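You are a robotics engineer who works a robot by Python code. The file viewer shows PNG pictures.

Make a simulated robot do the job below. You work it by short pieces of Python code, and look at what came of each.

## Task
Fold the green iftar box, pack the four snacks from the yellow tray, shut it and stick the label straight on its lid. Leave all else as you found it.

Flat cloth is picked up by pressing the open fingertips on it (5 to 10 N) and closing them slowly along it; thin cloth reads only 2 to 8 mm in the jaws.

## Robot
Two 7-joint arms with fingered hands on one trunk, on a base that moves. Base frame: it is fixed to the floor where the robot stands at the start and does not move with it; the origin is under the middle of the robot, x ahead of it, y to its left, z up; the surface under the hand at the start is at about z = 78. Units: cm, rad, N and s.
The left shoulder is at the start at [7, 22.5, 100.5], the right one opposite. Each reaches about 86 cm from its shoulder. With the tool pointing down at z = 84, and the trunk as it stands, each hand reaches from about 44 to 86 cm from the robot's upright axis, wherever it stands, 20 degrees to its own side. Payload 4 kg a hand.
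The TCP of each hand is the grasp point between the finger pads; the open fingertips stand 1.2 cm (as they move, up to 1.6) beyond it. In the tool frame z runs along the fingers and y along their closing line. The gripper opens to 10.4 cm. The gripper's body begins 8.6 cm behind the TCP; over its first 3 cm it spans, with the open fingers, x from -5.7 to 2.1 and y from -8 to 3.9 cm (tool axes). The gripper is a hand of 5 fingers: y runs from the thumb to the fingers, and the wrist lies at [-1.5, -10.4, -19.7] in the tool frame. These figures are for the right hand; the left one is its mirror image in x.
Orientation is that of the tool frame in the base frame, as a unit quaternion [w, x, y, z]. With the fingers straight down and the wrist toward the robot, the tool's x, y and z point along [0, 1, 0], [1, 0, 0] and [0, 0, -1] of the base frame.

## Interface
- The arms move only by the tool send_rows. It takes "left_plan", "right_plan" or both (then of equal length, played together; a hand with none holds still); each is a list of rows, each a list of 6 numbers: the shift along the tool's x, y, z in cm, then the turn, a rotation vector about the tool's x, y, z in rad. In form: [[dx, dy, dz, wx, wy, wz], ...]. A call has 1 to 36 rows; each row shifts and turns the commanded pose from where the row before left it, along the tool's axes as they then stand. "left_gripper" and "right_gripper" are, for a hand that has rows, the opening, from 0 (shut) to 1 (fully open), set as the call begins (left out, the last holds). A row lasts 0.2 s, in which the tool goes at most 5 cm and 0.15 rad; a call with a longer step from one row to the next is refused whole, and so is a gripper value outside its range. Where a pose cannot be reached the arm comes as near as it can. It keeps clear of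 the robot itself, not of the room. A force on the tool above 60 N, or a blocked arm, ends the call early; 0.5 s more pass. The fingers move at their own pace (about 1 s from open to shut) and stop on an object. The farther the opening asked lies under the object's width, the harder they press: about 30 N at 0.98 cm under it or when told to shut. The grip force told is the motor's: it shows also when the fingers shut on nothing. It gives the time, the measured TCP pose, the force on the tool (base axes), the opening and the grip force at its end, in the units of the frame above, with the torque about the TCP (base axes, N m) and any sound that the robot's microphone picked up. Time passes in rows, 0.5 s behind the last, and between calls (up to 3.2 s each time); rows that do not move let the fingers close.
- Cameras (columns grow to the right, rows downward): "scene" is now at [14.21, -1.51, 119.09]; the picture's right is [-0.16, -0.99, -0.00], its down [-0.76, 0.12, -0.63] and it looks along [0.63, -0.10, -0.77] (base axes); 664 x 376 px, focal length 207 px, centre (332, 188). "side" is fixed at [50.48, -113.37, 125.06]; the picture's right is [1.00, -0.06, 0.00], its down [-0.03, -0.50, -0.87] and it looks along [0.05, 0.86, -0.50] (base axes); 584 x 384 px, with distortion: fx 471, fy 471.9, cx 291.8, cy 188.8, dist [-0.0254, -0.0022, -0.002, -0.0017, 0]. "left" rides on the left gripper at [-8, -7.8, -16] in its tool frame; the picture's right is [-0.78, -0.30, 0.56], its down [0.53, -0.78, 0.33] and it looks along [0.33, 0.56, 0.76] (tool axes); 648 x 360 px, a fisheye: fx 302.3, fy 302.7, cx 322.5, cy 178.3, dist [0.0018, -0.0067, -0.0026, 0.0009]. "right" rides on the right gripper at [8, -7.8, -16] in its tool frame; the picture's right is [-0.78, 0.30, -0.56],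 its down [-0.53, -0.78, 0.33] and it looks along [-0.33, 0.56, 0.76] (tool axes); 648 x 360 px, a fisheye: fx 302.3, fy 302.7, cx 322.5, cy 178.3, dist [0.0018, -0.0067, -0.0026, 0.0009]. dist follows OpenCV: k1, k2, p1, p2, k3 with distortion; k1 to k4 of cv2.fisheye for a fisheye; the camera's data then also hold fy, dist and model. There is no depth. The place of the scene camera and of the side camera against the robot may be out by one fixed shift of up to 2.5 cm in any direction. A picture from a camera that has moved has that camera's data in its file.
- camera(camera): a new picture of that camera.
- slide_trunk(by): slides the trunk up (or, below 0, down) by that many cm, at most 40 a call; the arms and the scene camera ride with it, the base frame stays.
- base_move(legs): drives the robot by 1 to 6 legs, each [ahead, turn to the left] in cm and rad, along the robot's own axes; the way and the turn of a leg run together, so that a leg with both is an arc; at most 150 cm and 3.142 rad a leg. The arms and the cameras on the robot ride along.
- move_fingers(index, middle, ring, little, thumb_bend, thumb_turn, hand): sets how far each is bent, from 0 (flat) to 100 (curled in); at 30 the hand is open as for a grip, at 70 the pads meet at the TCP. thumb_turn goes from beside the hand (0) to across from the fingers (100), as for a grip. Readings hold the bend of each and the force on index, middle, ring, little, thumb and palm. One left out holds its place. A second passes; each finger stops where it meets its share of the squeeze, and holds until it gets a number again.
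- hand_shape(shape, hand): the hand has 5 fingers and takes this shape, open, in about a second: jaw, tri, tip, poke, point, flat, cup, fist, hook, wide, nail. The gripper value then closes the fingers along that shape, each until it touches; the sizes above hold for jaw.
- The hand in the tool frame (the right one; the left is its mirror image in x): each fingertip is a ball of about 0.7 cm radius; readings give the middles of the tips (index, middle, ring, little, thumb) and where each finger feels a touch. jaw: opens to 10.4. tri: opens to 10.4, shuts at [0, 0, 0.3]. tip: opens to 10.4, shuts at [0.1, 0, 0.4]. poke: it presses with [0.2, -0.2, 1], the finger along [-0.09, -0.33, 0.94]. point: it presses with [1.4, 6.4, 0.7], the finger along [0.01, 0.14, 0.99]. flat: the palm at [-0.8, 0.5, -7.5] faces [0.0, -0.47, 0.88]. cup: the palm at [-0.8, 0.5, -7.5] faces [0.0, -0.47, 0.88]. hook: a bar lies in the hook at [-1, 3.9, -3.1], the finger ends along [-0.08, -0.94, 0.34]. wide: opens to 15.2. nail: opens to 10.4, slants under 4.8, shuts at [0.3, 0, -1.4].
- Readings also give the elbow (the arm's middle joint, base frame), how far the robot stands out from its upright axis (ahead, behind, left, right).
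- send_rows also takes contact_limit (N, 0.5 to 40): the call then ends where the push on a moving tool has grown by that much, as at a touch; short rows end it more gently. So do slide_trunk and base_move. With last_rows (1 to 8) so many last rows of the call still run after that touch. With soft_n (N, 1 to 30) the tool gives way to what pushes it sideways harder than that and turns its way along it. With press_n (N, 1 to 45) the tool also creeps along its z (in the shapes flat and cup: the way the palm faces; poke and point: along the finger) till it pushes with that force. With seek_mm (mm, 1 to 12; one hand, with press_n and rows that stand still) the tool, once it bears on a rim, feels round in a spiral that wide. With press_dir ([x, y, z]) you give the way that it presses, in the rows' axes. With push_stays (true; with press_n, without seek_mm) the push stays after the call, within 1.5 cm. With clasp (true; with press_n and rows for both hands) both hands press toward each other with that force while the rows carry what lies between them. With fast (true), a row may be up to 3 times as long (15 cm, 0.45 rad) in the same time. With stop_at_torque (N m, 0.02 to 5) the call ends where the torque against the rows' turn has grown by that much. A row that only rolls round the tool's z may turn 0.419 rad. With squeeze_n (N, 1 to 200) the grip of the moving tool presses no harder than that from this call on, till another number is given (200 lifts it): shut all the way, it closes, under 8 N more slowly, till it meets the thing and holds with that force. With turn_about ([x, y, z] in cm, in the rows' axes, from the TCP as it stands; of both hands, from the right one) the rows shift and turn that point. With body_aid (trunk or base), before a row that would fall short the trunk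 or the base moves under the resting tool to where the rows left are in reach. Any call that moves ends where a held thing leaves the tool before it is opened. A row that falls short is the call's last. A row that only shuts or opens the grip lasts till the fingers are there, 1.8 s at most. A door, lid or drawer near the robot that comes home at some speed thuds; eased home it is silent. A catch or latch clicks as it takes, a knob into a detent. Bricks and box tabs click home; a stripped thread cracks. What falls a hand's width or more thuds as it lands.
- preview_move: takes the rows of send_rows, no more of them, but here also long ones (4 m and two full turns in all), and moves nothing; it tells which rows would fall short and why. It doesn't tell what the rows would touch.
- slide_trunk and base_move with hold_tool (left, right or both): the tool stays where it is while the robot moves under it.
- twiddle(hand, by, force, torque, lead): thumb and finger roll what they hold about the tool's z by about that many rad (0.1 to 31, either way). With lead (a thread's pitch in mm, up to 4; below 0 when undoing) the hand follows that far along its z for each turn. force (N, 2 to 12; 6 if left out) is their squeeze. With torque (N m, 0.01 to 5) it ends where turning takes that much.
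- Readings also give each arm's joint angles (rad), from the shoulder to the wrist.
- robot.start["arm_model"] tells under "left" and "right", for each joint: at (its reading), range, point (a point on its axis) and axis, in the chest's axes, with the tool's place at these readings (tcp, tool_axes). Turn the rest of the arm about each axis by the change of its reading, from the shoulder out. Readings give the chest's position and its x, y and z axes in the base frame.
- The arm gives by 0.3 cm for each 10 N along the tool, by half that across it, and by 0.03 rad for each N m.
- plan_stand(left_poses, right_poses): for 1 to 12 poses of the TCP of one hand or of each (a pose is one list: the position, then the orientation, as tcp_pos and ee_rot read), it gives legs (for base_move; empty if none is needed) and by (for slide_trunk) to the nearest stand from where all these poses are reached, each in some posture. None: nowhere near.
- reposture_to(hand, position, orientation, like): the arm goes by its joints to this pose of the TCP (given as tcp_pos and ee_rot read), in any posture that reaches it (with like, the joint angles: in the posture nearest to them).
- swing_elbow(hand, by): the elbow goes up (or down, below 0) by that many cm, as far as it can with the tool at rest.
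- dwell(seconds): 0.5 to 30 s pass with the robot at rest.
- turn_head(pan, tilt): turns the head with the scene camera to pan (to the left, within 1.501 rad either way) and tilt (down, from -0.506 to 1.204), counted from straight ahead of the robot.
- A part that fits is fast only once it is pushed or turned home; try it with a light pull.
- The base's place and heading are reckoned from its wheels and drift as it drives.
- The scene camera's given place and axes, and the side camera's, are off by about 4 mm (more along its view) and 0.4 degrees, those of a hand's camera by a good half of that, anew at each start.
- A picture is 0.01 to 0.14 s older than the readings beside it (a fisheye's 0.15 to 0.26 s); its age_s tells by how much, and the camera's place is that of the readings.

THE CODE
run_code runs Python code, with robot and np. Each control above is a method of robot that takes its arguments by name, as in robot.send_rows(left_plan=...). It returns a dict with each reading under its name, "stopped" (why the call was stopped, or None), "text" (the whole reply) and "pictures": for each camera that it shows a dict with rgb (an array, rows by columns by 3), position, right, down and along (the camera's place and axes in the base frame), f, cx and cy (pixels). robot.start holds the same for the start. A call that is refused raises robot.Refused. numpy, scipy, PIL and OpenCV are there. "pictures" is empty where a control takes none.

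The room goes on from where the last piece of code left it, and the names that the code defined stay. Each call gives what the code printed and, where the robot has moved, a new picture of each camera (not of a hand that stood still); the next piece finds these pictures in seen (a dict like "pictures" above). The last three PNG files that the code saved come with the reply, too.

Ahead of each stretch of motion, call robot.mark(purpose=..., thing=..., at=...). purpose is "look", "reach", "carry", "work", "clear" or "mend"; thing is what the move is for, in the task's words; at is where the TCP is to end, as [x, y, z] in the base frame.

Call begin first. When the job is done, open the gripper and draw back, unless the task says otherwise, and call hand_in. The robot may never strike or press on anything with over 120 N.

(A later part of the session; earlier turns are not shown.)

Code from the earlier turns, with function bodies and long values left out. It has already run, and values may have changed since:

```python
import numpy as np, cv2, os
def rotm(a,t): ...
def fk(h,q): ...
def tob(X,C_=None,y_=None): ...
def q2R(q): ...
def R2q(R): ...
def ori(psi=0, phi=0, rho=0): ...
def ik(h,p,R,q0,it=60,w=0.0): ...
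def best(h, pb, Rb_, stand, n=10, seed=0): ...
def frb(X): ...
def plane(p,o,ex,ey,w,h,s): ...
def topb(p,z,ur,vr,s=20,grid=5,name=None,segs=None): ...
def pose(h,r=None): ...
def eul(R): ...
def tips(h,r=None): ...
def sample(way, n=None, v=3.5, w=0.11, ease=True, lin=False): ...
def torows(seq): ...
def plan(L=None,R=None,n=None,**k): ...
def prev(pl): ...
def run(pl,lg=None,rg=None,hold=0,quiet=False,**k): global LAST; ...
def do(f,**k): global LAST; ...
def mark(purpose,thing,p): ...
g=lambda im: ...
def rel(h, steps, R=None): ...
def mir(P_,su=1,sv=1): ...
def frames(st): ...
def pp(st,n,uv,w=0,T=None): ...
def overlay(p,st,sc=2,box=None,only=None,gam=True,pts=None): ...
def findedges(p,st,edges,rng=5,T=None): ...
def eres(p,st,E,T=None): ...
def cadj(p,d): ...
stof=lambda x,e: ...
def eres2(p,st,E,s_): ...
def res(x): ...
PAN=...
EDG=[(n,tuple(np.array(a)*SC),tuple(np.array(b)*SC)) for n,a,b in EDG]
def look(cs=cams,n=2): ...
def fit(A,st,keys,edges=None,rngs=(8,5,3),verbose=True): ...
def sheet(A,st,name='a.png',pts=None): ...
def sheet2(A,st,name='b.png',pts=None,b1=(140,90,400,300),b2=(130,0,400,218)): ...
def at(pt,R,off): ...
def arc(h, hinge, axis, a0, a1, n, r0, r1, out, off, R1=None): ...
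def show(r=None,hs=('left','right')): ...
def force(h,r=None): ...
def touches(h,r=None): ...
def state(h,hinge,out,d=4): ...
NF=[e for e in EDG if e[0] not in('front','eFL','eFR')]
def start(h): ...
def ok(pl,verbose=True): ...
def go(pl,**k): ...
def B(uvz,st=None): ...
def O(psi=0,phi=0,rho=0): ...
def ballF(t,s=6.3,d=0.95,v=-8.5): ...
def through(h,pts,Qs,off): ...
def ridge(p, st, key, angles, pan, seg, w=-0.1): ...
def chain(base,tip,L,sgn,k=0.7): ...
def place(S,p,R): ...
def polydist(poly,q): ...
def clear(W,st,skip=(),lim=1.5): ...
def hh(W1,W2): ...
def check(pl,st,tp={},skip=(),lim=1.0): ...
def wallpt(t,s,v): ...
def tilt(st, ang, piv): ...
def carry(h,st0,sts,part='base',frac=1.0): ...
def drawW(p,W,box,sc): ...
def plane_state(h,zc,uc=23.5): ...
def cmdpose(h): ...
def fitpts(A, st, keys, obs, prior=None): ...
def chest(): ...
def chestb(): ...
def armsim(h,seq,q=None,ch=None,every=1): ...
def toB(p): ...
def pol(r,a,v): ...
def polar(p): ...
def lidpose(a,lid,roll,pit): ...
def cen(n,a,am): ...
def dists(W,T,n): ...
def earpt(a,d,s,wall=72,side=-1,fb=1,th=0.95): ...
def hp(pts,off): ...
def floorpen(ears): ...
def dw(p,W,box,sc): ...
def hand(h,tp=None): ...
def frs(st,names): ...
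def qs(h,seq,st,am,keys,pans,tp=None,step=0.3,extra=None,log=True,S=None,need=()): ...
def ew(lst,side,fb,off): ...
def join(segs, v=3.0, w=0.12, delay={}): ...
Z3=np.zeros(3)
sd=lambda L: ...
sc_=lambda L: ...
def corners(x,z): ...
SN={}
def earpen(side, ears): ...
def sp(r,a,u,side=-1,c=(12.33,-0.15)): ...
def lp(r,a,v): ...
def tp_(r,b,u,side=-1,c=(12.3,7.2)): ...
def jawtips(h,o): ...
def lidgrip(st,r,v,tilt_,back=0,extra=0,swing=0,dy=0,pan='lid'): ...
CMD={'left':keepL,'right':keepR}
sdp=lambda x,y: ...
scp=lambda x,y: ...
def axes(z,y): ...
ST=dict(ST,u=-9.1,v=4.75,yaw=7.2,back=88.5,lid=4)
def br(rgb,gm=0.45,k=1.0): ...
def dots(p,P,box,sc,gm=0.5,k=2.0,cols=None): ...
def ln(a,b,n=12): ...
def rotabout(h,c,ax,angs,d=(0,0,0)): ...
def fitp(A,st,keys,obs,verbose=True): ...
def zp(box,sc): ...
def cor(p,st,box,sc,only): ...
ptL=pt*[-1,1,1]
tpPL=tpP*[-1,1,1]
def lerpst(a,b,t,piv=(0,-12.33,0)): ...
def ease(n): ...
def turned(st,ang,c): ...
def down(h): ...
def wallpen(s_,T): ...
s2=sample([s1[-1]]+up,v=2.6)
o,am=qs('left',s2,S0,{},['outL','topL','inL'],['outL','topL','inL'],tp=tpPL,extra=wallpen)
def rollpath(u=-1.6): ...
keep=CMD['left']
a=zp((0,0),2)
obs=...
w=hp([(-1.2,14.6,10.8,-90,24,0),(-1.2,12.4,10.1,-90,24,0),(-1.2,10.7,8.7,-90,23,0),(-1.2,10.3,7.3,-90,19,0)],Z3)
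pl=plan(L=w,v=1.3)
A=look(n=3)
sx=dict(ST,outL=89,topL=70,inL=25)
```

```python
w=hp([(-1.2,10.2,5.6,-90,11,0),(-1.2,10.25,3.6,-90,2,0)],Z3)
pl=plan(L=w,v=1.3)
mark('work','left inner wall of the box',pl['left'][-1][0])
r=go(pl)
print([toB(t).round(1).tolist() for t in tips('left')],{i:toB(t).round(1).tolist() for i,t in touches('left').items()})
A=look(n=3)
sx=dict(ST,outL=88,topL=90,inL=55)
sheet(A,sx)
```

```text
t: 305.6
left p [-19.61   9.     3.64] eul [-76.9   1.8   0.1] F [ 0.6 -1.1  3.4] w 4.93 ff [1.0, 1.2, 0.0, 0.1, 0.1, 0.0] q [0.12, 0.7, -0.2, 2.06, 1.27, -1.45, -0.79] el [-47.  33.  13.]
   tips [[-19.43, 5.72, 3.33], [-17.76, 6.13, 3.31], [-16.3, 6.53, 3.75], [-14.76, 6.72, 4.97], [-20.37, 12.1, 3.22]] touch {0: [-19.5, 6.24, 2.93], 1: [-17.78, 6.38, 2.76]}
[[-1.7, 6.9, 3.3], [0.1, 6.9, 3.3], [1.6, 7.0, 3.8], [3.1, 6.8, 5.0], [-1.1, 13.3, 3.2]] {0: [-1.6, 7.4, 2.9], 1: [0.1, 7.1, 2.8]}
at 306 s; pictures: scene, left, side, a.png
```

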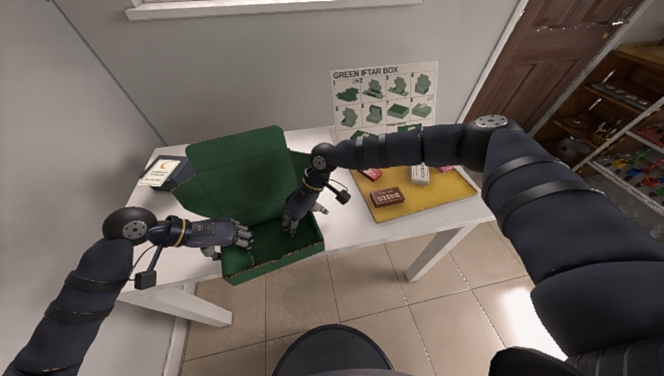

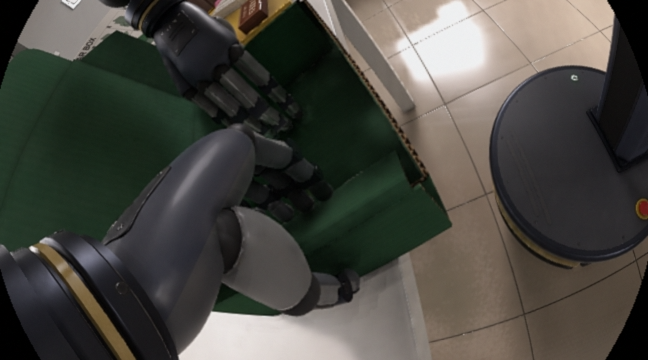

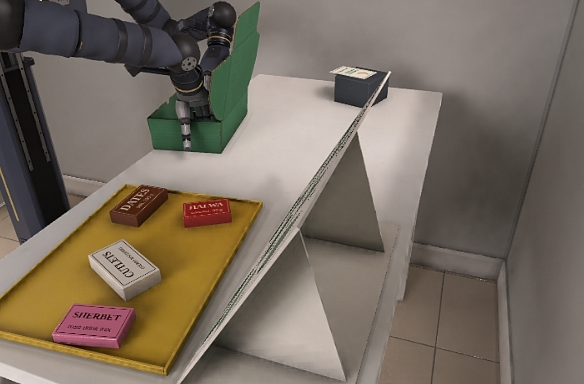

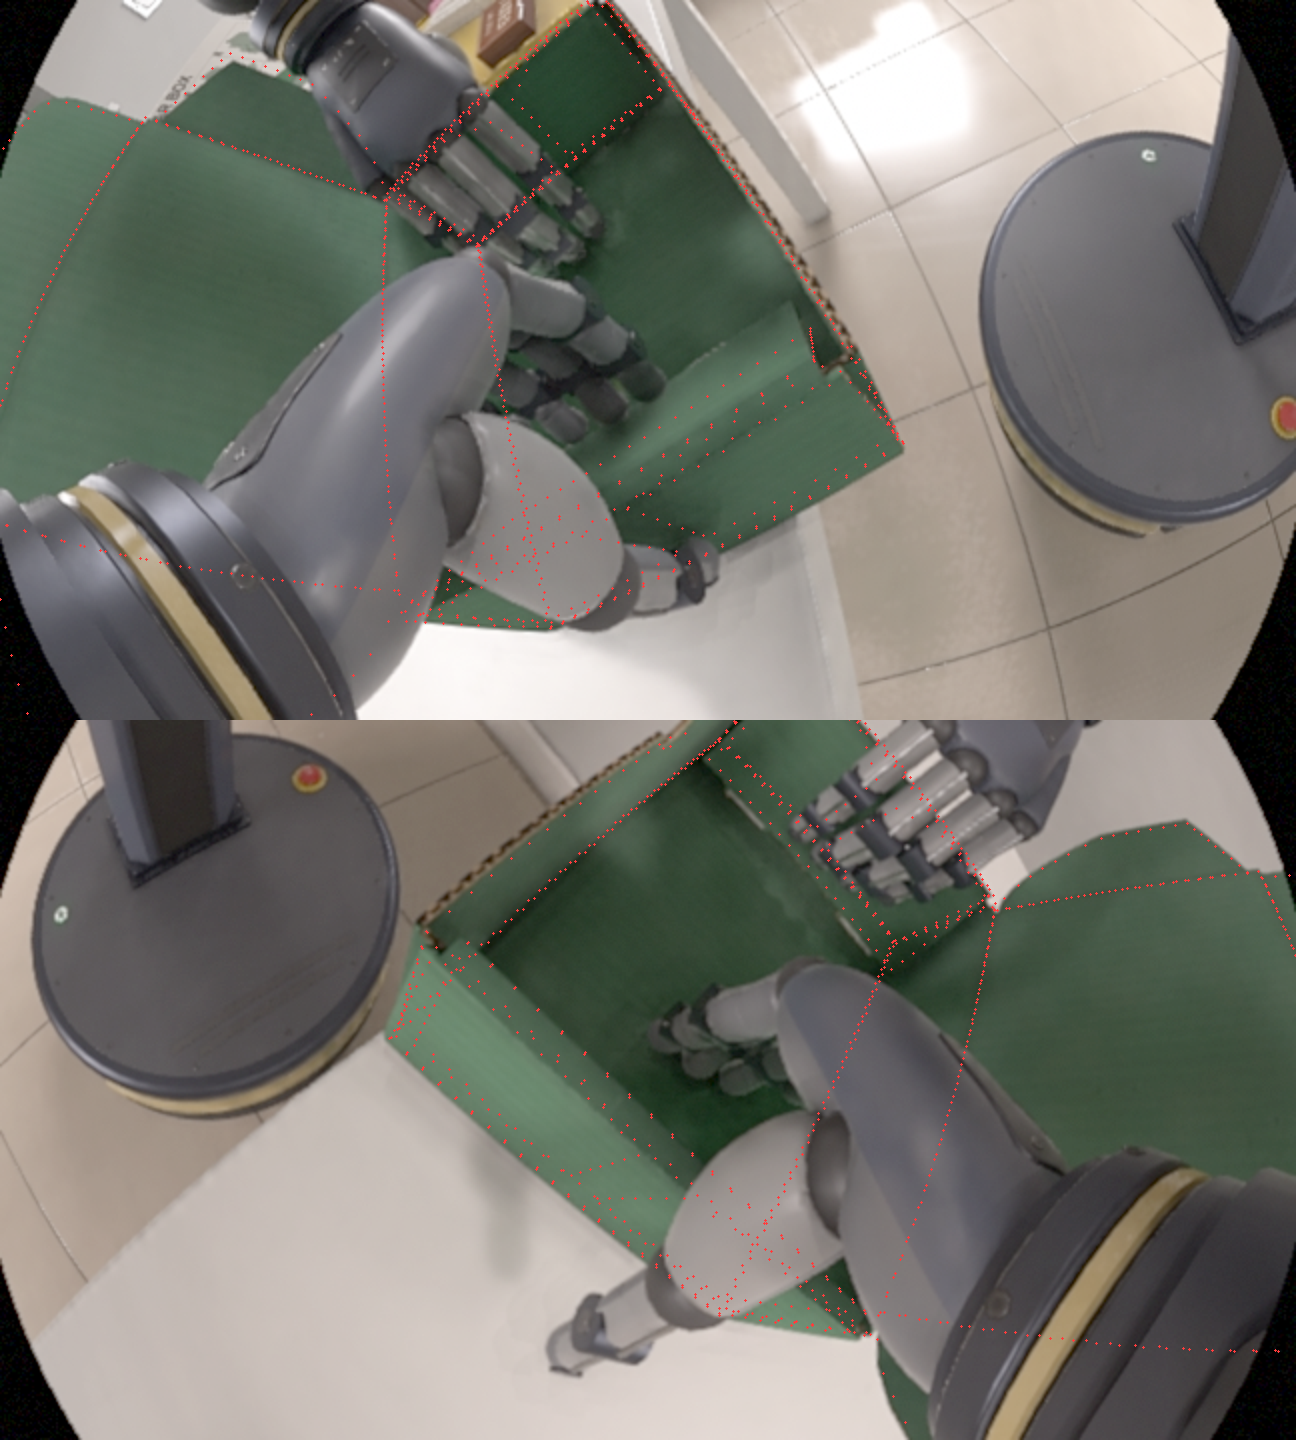

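```python
w=hp([(-1.2,10.8,3.2,-90,2,0),(-1.2,11.4,2.9,-90,3,0),(-1.2,11.8,2.8,-90,4,0)],Z3)
pl=plan(L=w,n=7)
mark('work','left inner wall of the box',pl['left'][-1][0])
r=go(pl,lg=0,squeeze_n=200,hold=4); show(hs=['right'])
print([toB(t).round(2).tolist() for t in tips('left')],{i:toB(t).round(2).tolist() for i,t in touches('left').items()})
A=look(n=3)
sx=dict(ST,outL=90,topL=88,inL=92)
sheet(A,sx)
```

```text
t: 307.5 | stopped in row 7 (left hand): the held thing left the tool; the commanded pose is now the measured one
left p [-19.89  10.38   2.89] eul [-76.8   3.2   0.3] F [-0.9 -0.1  0.3] w 3.03 ff [2.1, 0.6, 0.0, 0.0, 3.0, 0.0] q [0.06, 0.73, -0.15, 2.04, 1.31, -1.42, -0.86] el [-49.  34.  14.]
   tips [[-19.94, 8.0, 2.63], [-18.26, 8.37, 2.66], [-16.72, 8.64, 3.05], [-15.2, 9.4, 4.21], [-20.26, 11.94, 2.71]] touch {0: [-20.1, 8.59, 2.47], 1: [-18.44, 8.96, 2.33], 4: [-20.2, 11.33, 2.55]}
t: 307.5 | stopped in row 7 (left hand): the held thing left the tool; the commanded pose is now the measured one
right p [-12.7  -10.95   2.01] eul [113.   -9.   -0.8] F [ 1.2 -0.7 14.1] w 9.9 ff [0.0, 13.5, 0.0, 0.1, 0.1, 0.0] q [1.43, 0.37, -1.85, 1.52, 1.87, -0.91, -1.0] el [-22. -43.  33.]
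   tips [[-15.43, -5.88, 0.75], [-13.9, -5.22, 0.67], [-12.53, -4.54, 1.17], [-11.09, -3.82, 2.99], [-10.49, -16.45, 2.76]] touch {1: [-14.11, -5.16, -0.07]}
[[-1.65, 9.21, 2.63], [0.07, 9.19, 2.66], [1.64, 9.11, 3.05], [3.29, 9.51, 4.21], [-1.07, 13.12, 2.71]] {0: [-1.67, 9.82, 2.47], 1: [0.03, 9.81, 2.33], 4: [-1.14, 12.51, 2.55]}
at 308 s; pictures: scene, left, side, a.png
```

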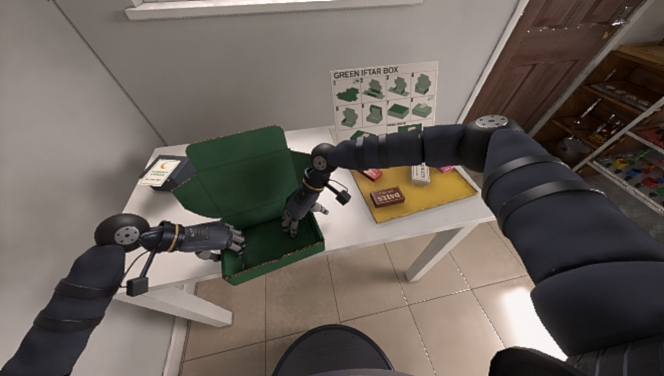

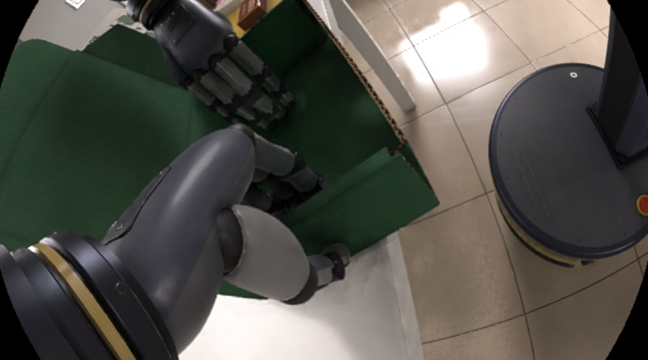

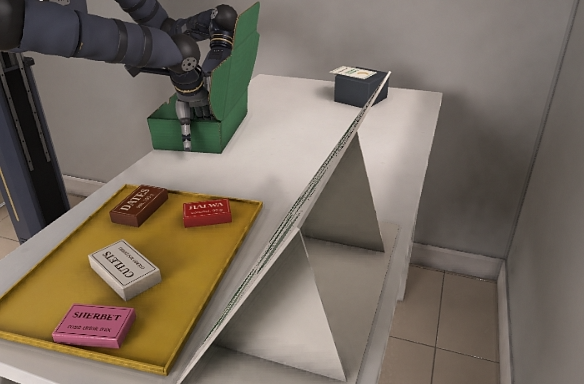

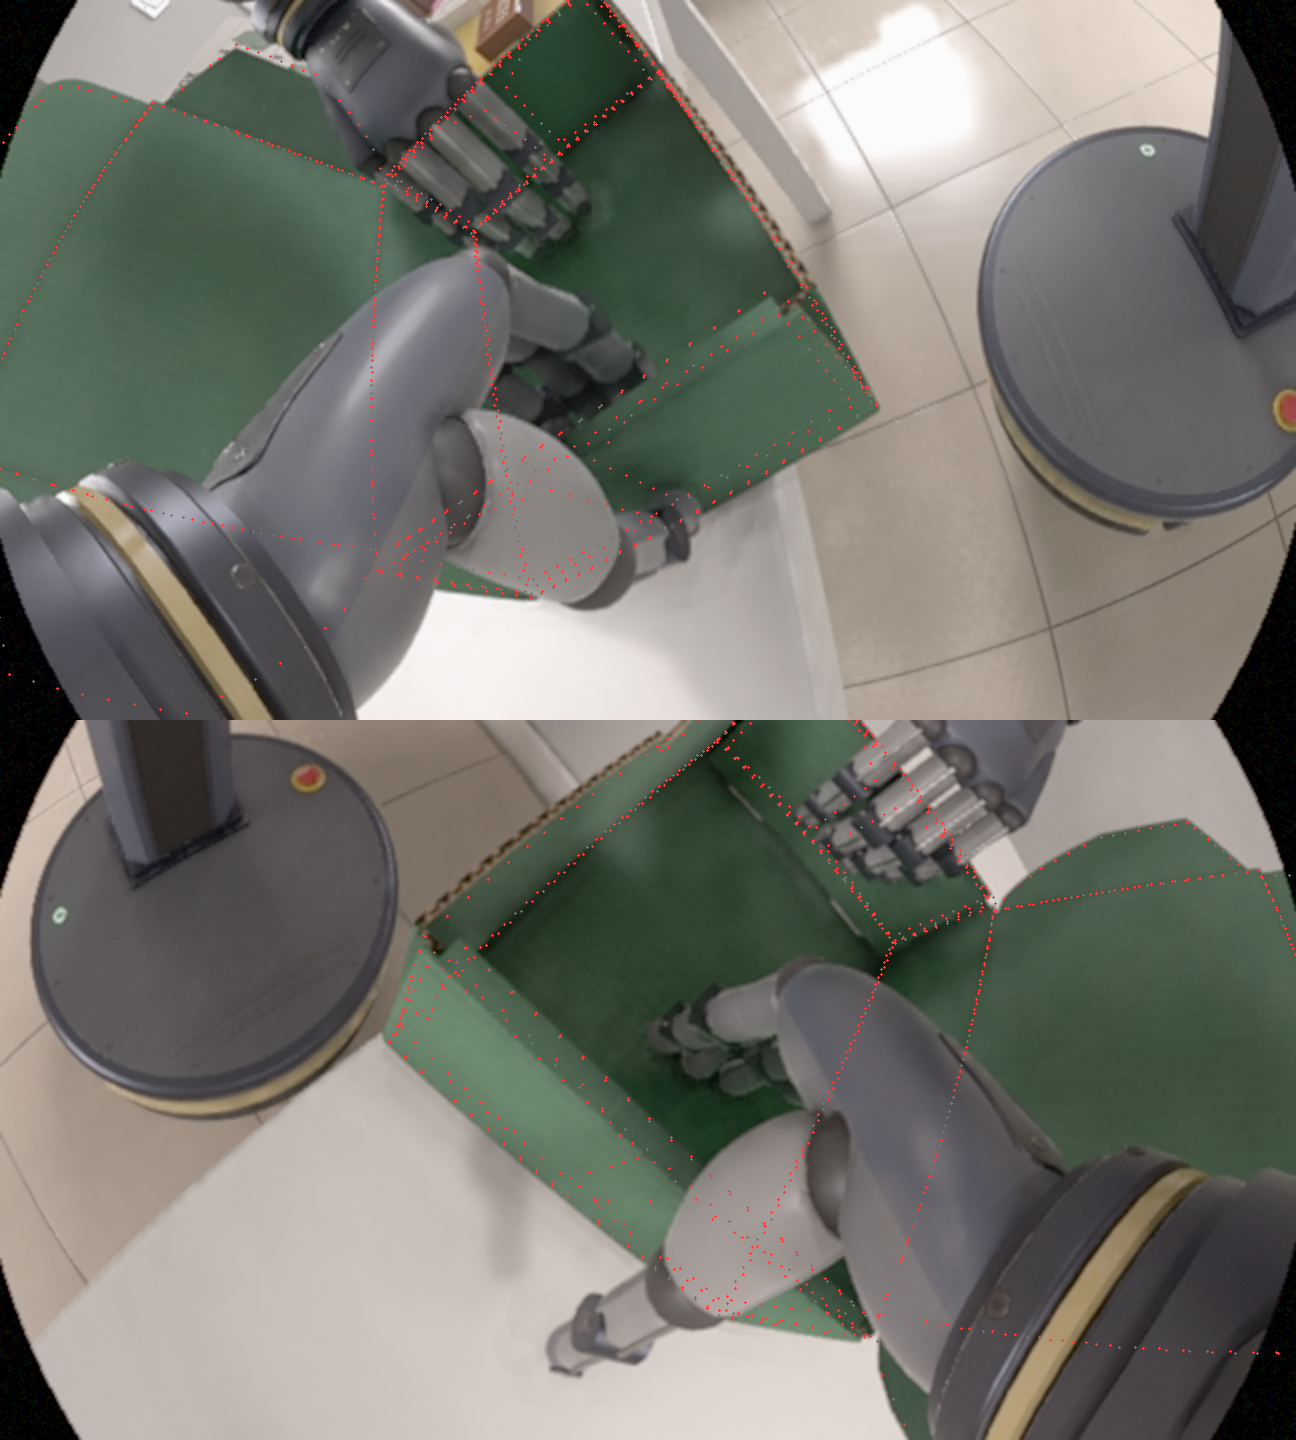

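```python
CMD['left']=pose('left')
w=hp([(-1.2,11.8,2.8,-90,5,0),(-1.2,12.0,2.8,-90,6,0)],Z3)
pl=plan(L=w,n=8)
r=go(pl,lg=0,squeeze_n=200,hold=4)
print([toB(t).round(2).tolist() for t in tips('left')],{i:toB(t).round(2).tolist() for i,t in touches('left').items()})
```

```text
t: 310.9
left p [-20.32  10.95   2.59] eul [-77.    5.9   0.1] F [0.3 3.1 0.1] w 1.14 ff [12.2, 5.4, 1.5, 3.2, 25.4, 0.0] q [0.02, 0.73, -0.11, 2.03, 1.37, -1.4, -0.91] el [-50.  34.  14.]
   tips [[-20.82, 9.57, 2.38], [-19.08, 9.97, 2.38], [-17.42, 10.25, 2.92], [-15.83, 10.87, 3.89], [-20.52, 11.51, 2.4]] touch {0: [-20.92, 9.97, 2.34], 1: [-19.12, 10.44, 2.47], 2: [-17.57, 10.92, 2.75], 3: [-15.92, 11.22, 3.98], 4: [-20.48, 11.05, 2.46]}
[[-2.14, 10.94, 2.38], [-0.36, 10.94, 2.38], [1.32, 10.83, 2.92], [3.01, 11.08, 3.89], [-1.42, 12.77, 2.4]] {0: [-2.15, 11.35, 2.34], 1: [-0.29, 11.4, 2.47], 2: [1.33, 11.52, 2.75], 3: [3.0, 11.44, 3.98], 4: [-1.48, 12.31, 2.46]}
at 311 s; pictures: scene, left, side
```

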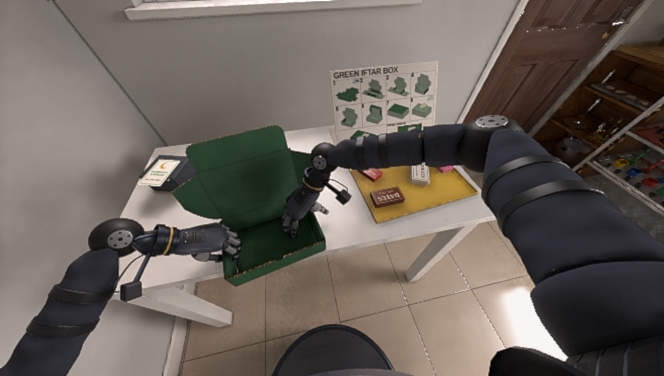

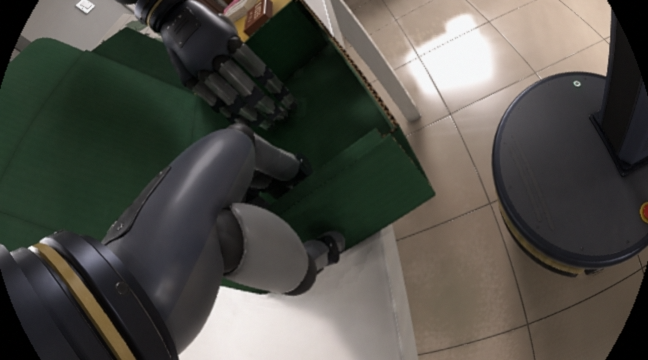

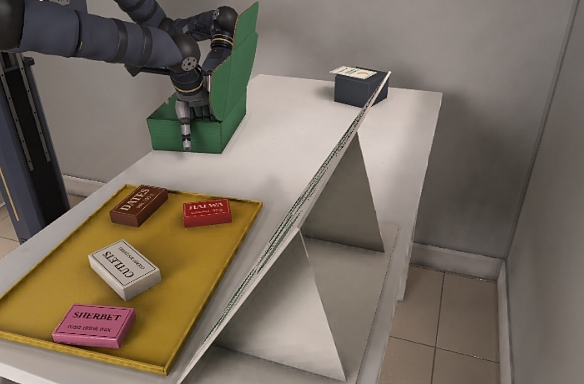

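```python
c=touches('left')[4]
pl=rotabout('left',c,(1,0,0),[2,4,6,8,10,12],d=B((0,0.2,-1.2))-B((0,0,0)))
print(eul(pl['left'][-1][1]))
mark('work','left inner wall of the box',pl['left'][-1][0])
r=go(pl,lg=0,squeeze_n=10,hold=2)
print([toB(t).round(2).tolist() for t in tips('left')])
```

```text
[-76.9  -6.    0. ]
t: 312.8 | heard: click, click
left p [-20.29  10.78   1.96] eul [-77.3  -5.8  -0.1] F [-0.7 -0.9  8.3] w 1.28 ff [3.8, 2.9, 0.6, 0.1, 7.0, 0.1] q [0.14, 0.74, -0.27, 2.05, 1.18, -1.5, -0.76] el [-47.  34.  14.]
   tips [[-20.59, 9.43, 1.47], [-18.91, 9.8, 1.53], [-17.41, 10.18, 1.95], [-15.93, 10.5, 3.05], [-20.42, 11.54, 1.95]] touch {0: [-20.72, 9.86, 1.44], 1: [-19.09, 10.31, 1.6], 2: [-17.64, 10.77, 1.92], 4: [-20.3, 10.98, 1.86]}
[[-1.95, 10.75, 1.47], [-0.23, 10.74, 1.53], [1.31, 10.76, 1.95], [2.83, 10.73, 3.05], [-1.31, 12.77, 1.95]]
at 313 s; pictures: scene, left, side
```

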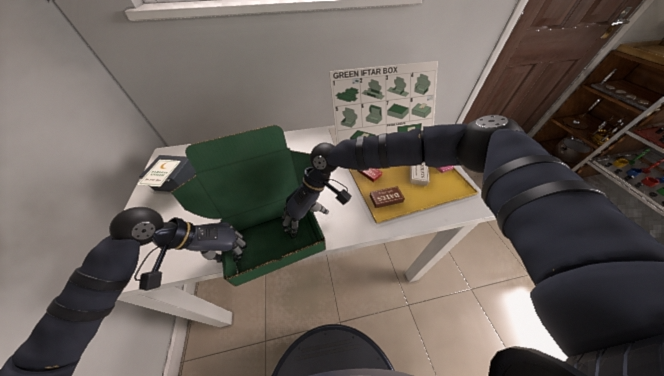

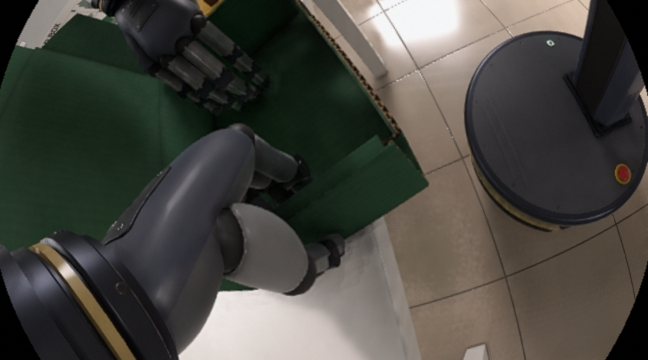

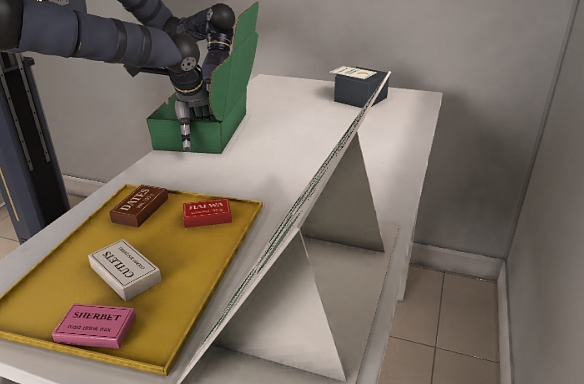

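```python
A=look(n=3)
ST.update(outL=90,topL=90,inL=90,topR=90,inR=90)
a=zp((0,0),2)
s7=fit(A,ST,['u','v','yaw','back','lid','front'],edges=NF+[e for e in EDG if e[0] in('front',)],rngs=(3,2,2))
sheet(A,ST)
print(cmdpose('right')[0],pose('right')[0],CMD['left'][0],cmdpose('left')[0],pose('left')[0])
print(SN)
```

```text
{'u': -15.27, 'v': -0.63, 'yaw': 14.37, 'back': 93.82, 'lid': -16.02, 'front': 74.54} {'left': (9, 0.58), 'right': (11, 0.24), 'side': (37, 0.32), 'scene': (11, 0.56)}
[-12.79600552 -11.18098323   1.27328219] [-12.80788415 -10.99711856   2.08      ] [-20.16919649  10.94726712   1.5282205 ] [-20.32772935  10.91436329   1.49124161] [-20.2862842   10.77839138   1.96      ]
{'dates': array([ -7.23040696, -37.19372652,   4.78368557,   5.40486096,
         9.78722119,   2.51575089,   0.34886115]), 'halwa': array([  5.16719354, -34.73916599,  33.99366286,   7.97150167,
         4.56095555,   2.27816067,   0.16640057]), 'cutlets': array([  1.65081812, -52.39354598, -22.0104672 ,  10.49196586,
         5.68709641,   2.53386988,   0.29951601]), 'sherbet': array([  5.21378885, -62.52789374,  16.12442741,   8.47329653,
         5.43714282,   1.74538116,   0.26785808])}
at 313 s; pictures: scene, side, a.png
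```

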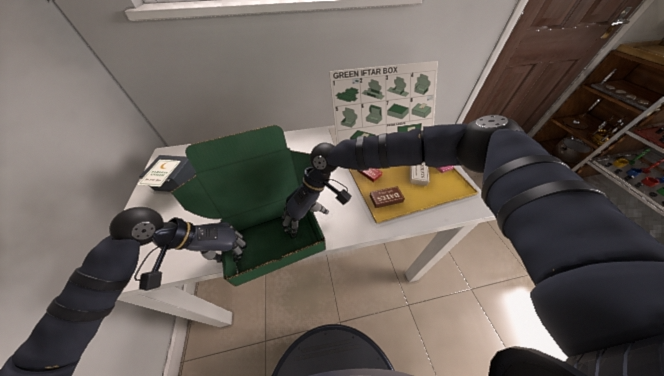

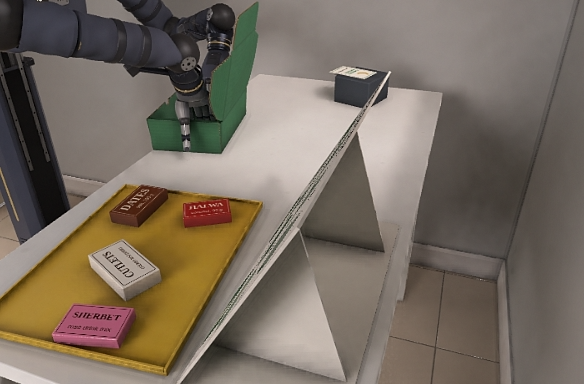

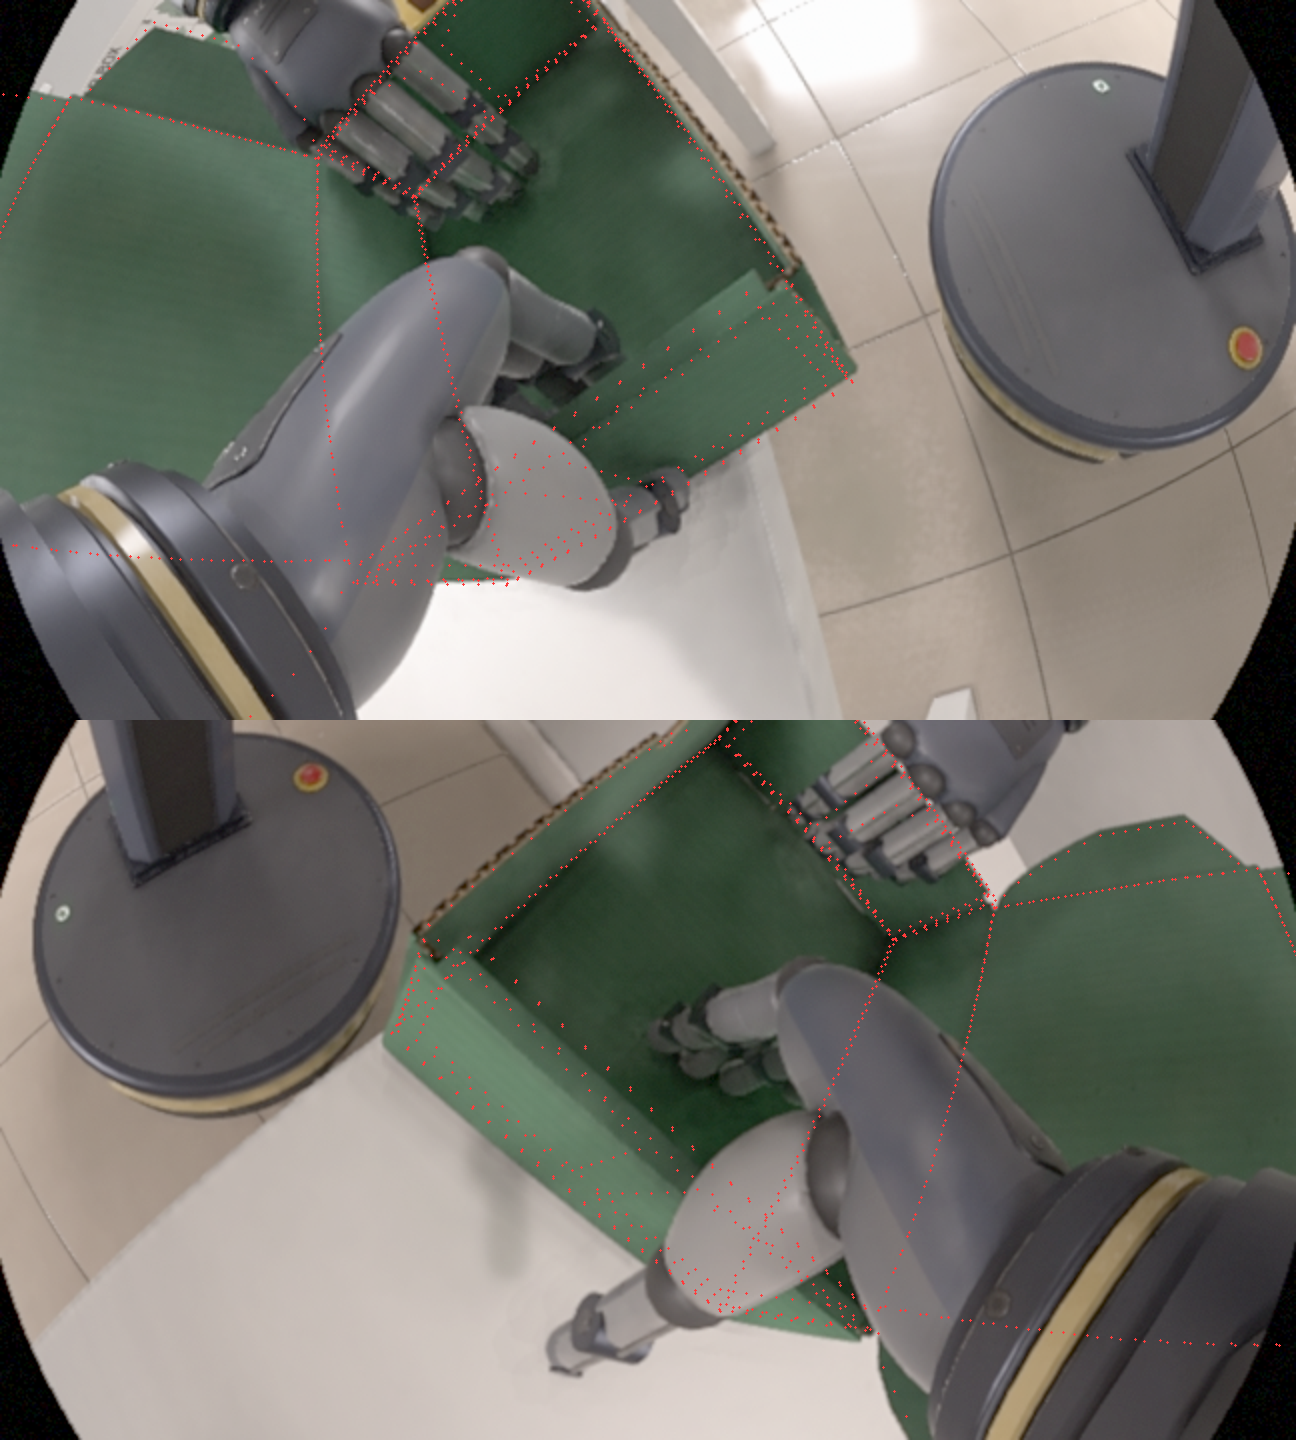

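```python
ST.update(u=-16.3,v=-0.7,yaw=13.3,front=86,back=87,lid=-10)
Sa=dict(ST); Sb=dict(ST,u=-9.0,v=-7.5,yaw=0.5)
CMD['right']=(cmdpose('right')[0],pose('right')[1])
sts=[lerpst(Sa,Sb,t,piv=(0,3,0)) for t in ease(7)[1:]]
sL=carry('left',Sa,sts)['left']; sR=carry('right',Sa,sts)['right']
sL=[(p+np.array([0,0,0.25*min(i,1)]),Q) for i,(p,Q) in enumerate(sL)]; sR=[(p+np.array([0,0,0.3*min(i,1)]),Q) for i,(p,Q) in enumerate(sR)]
pl={'left':sL,'right':sR}
check(pl,sts,skip=tuple(PAN)+('table',),lim=2)
mark('carry','green box',sR[-1][0])
r=go(pl)
A=look(n=3)
s7=fit(A,Sb,['u','v','yaw','lid'],edges=NF,rngs=(6,4,2,2))
sheet(A,s7); sheet2(A,s7,b1=(190,90,420,300),b2=(130,0,340,200))
```

```text
t: 314.6
left p [-10.35   4.63   1.91] eul [-89.8  -6.   -0.2] F [0.4 0.6 3.9] w 1.11 ff [2.8, 2.8, 0.1, 0.7, 7.2, 0.0] q [0.55, 0.5, -0.51, 1.64, 1.16, -1.6, -0.97] el [-36.  27.  14.]
   tips [[-10.94, 3.49, 1.54], [-9.26, 3.49, 1.51], [-7.66, 3.29, 1.83], [-6.09, 3.58, 2.95], [-10.34, 5.43, 1.79]] touch {0: [-10.9, 3.98, 1.44], 1: [-9.31, 3.97, 1.58], 3: [-6.18, 3.99, 2.96], 4: [-10.34, 4.92, 1.86]}
right p [ -8.03 -18.18   1.98] eul [100.6  -9.7  -0.4] F [0.6 0.9 4.6] w 9.96 ff [0.0, 5.1, 0.1, 0.0, 0.0, 0.1] q [1.44, 0.52, -1.85, 1.46, 1.91, -0.91, -0.99] el [-23. -48.  34.]
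   tips [[-9.62, -12.65, 0.67], [-8.06, -12.29, 0.59], [-6.49, -11.96, 1.06], [-4.93, -11.55, 2.88], [-7.05, -24.01, 2.79]] touch {1: [-8.44, -12.28, -0.26]}
{'u': -8.9, 'v': -7.75, 'yaw': 1.36, 'lid': -8.09} {'left': (10, 0.9), 'right': (12, 0.46), 'side': (16, 0.44), 'scene': (21, 0.65)}
at 315 s; pictures: scene, right, left, side, a.png, b.png
```

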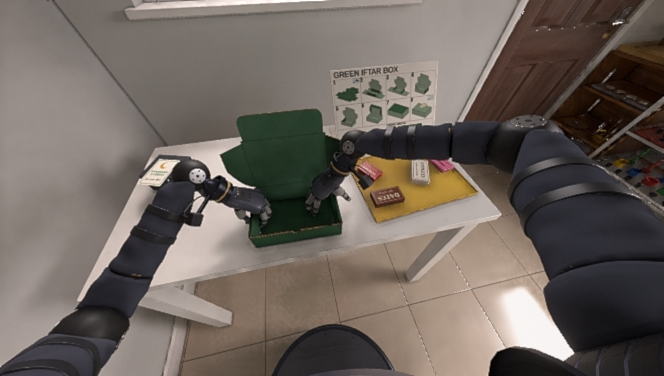

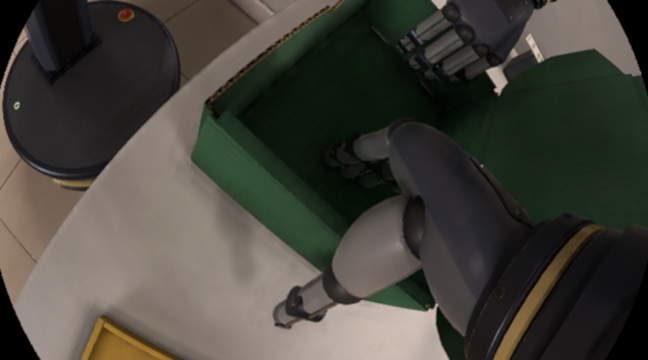

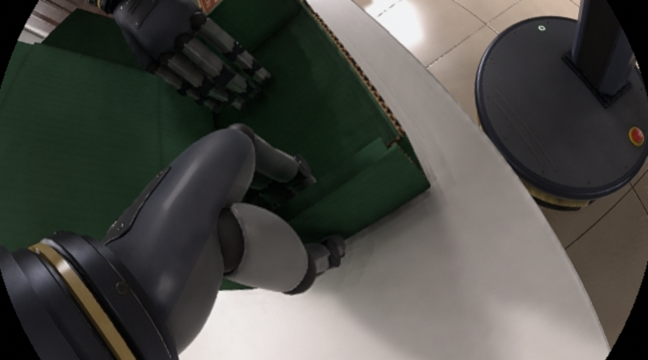

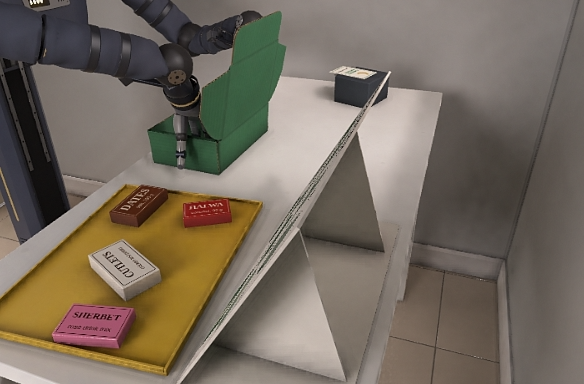

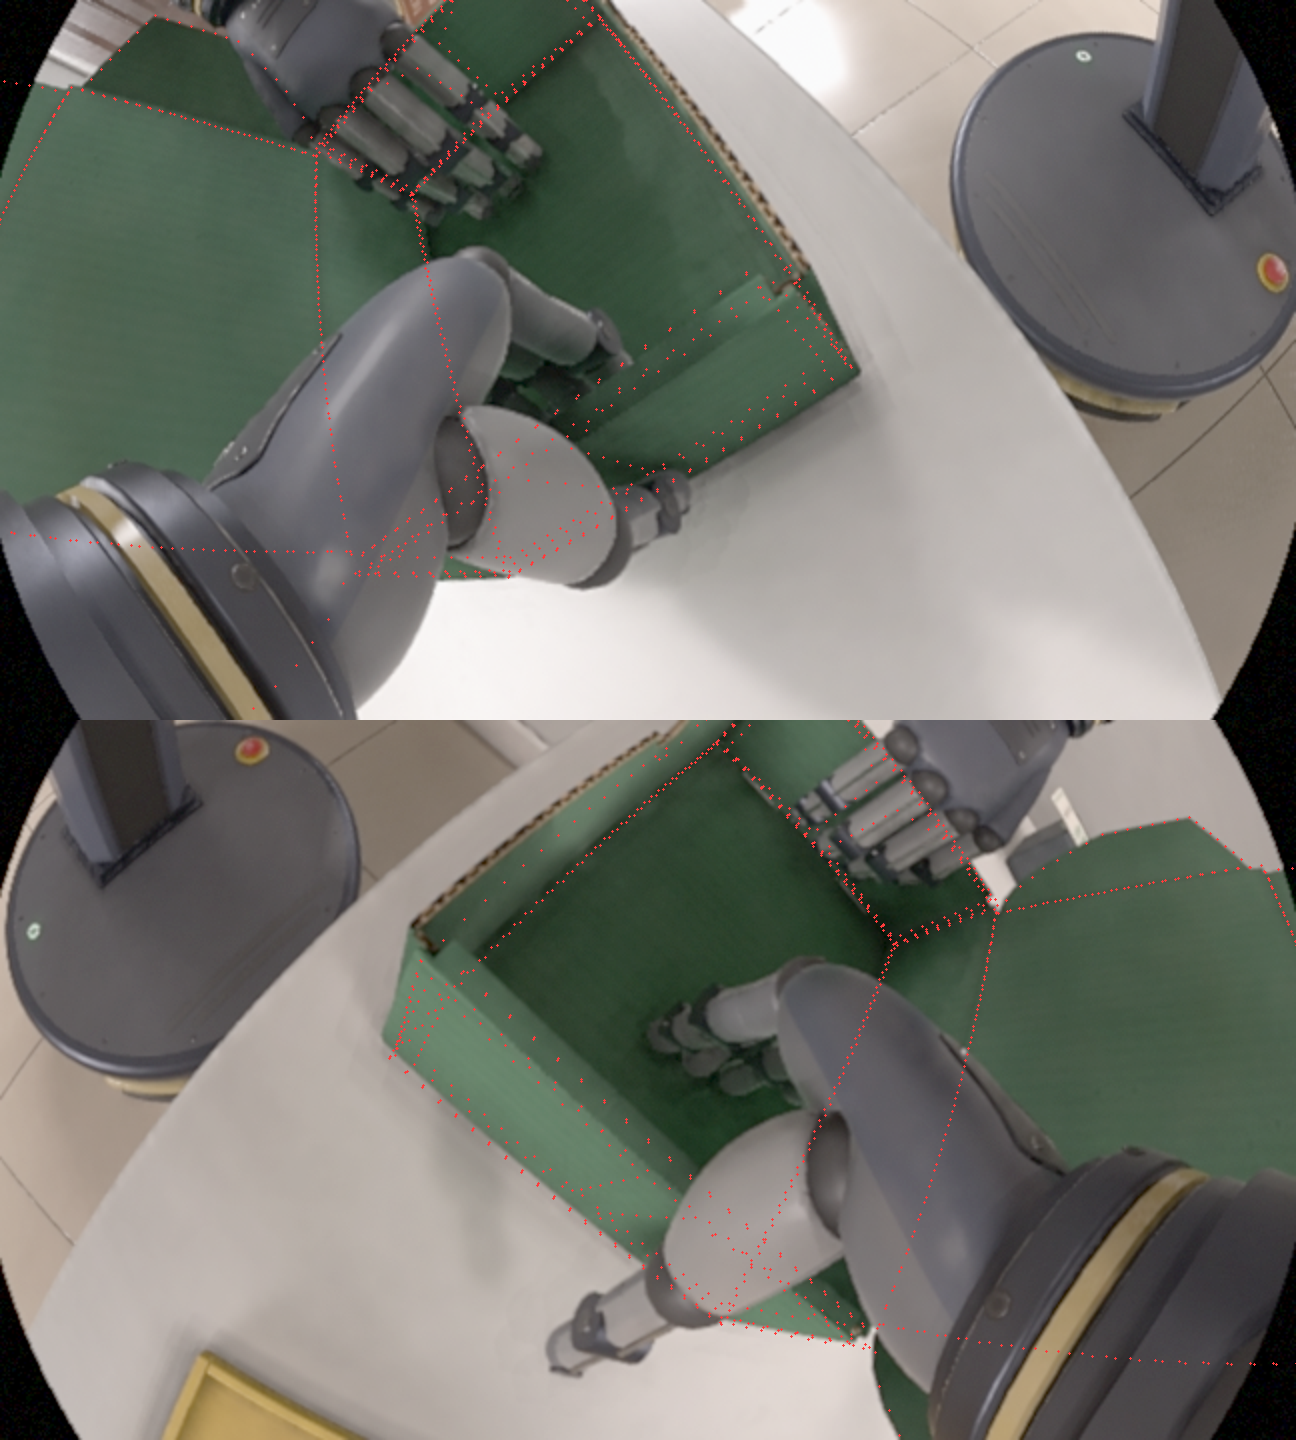

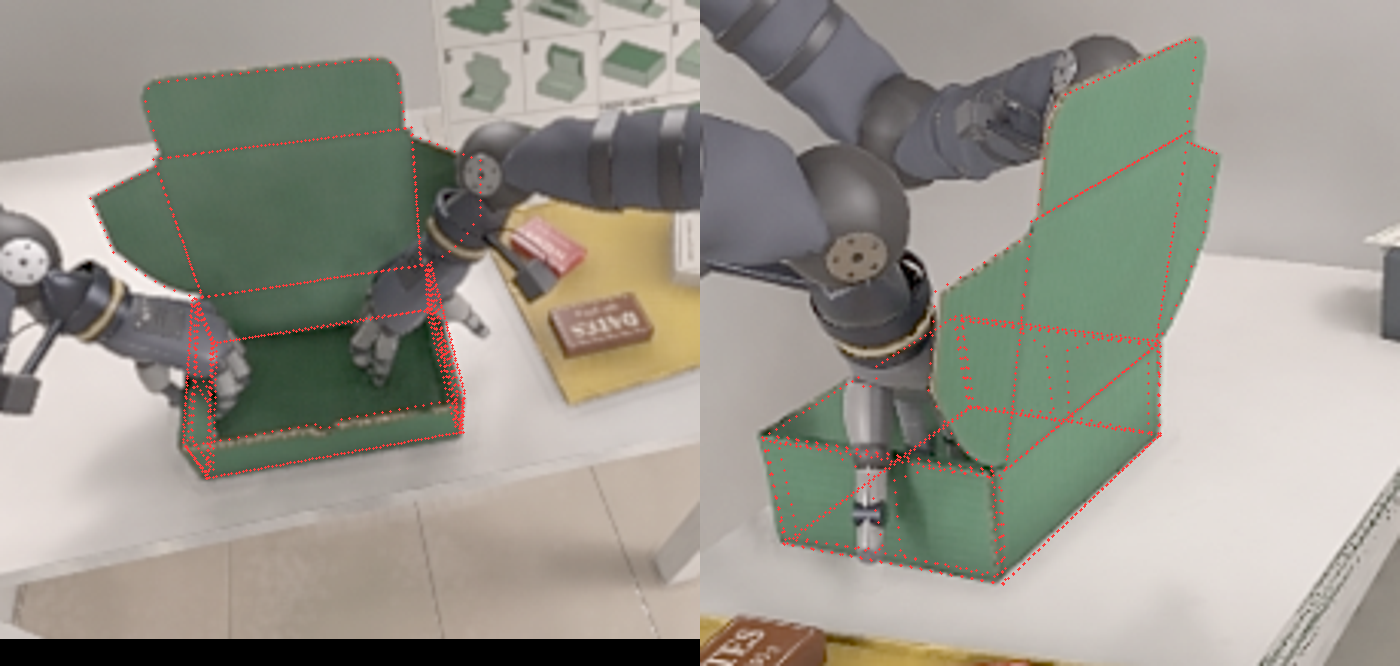

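```python
ST.update(u=-9.1,v=-7.55,yaw=1.0,front=85,back=87,lid=-9,flR=22,flL=0,tuck=0)
if '_cen0' not in globals(): _cen0=cen
LID0=-9
def cen(n,a,am): return _cen0(n,a-LID0,max(am-LID0,0) if am else 0) if n=='lid' else _cen0(n,a,am)
def flpt(a,d,r,side,th=0.95,lid=None):
    n='flL' if side>0 else 'flR'; s_=dict(ST,**{n:a})
    if lid is not None: s_['lid']=lid
    return pp(s_,n,(15.27+r,side*(11.27+d)),w=-th)[0]
def fw(lst,side,off): return [(at(flpt(a,d,r,side,th,ld),O(*o),off),O(*o)) for a,d,r,th,ld,o in lst]
fl=[(-6,6.0,7.2,1.9,-9,(-88,30,0)),(5,5.2,7.2,0.95,-6,(-86,30,0)),(30,5.1,7.2,0.95,-3,(-82,30,0)),(60,5.1,7.2,0.95,-4,(-74,30,0)),(90,5.1,7.2,0.95,-8,(-62,30,0)),(120,5.1,7.2,0.95,-12,(-50,30,0)),(150,5.1,7.2,0.95,-15,(-40,30,0)),(176,5.1,7.2,0.95,-19,(-34,30,0))]
wf=fw(fl,1,ptL); sF=sample(wf,v=2.0); print(len(sF)-1,toB(wf[0][0]))
def flpen(s_,T): return 0.5*np.clip(max(s_.get('flL',0),s_.get('flR',0))-177,0,None)**2
o,am=qs('left',sF,ST,{},['flL','lid'],['flL','lid'],tp=tpPL,extra=flpen)
WR=place(hand('right'),*pose('right')); print([hh(place(hand('left',tpPL),p,Q),WR)[0] for p,Q in sF])
q=armsim('left',sF,every=3)
```

```text
13 [13.30963212 22.55493787 10.37721703]
1 {'flL': 0, 'lid': -9} [] {}
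2 {'flL': 4, 'lid': -5} [('flL', 'index', (23.3, 17.5))] {}
3 {'flL': 11, 'lid': 1} [('flL', 'index', (22.5, 16.3))] {}
4 {'flL': 28, 'lid': 1} [('flL', 'index', (22.6, 16.2))] {}
5 {'flL': 51, 'lid': -2} [('flL', 'index', (22.6, 16.2))] {}
6 {'flL': 69, 'lid': -5} [('flL', 'index', (22.5, 16.4))] {}
7 {'flL': 86, 'lid': -8} [('flL', 'index', (22.4, 16.5))] {}
8 {'flL': 101, 'lid': -11} [('flL', 'index', (22.4, 16.4))] {}
9 {'flL': 116, 'lid': -13} [('flL', 'index', (22.3, 16.5))] {}
10 {'flL': 132, 'lid': -15} [('flL', 'index', (22.3, 16.6))] {}
11 {'flL': 147, 'lid': -17} [('flL', 'index', (22.3, 16.6))] {}
12 {'flL': 161, 'lid': -18} [('flL', 'index', (22.4, 16.5))] {}
13 {'flL': 175, 'lid': -19} [('flL', 'index', (22.5, 16.4))] {}
[23.0, 22.5, 22.0, 21.5, 21.0, 19.9, 18.7, 17.5, 16.2, 14.9, 13.7, 12.8, 12.4, 12.4]
0 [1.06, 0.44, -0.28, 0.46, 1.6, -1.75, -1.7] err 0.0 sw 63.2 el [-25.  25.  26.] wr [ 4. 34. 22.]
3 [0.75, 0.53, -0.17, 1.01, 1.69, -1.66, -1.41] err 0.0 sw 58.0 el [-31.  28.  19.] wr [-1. 33. 23.]
6 [0.4, 0.59, -0.04, 1.56, 1.64, -1.38, -1.07] err 0.0 sw 48.3 el [-40.  30.  14.] wr [-10.  30.  23.]
9 [0.2, 0.54, -0.04, 1.94, 1.27, -1.07, -0.63] err 0.0 sw 39.6 el [-45.  29.  11.] wr [-17.  23.  24.]
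12 [0.18, 0.38, -0.13, 2.03, 0.79, -0.99, -0.3] err 0.0 sw 37.3 el [-45.  24.   9.] wr [-19.  16.  23.]
13 [0.2, 0.34, -0.15, 2.01, 0.71, -0.98, -0.26] err 0.0 sw 37.8 el [-44.  22.   8.] wr [-18.  14.  23.]
at 315 s; pictures: none, as the robot has not moved
```

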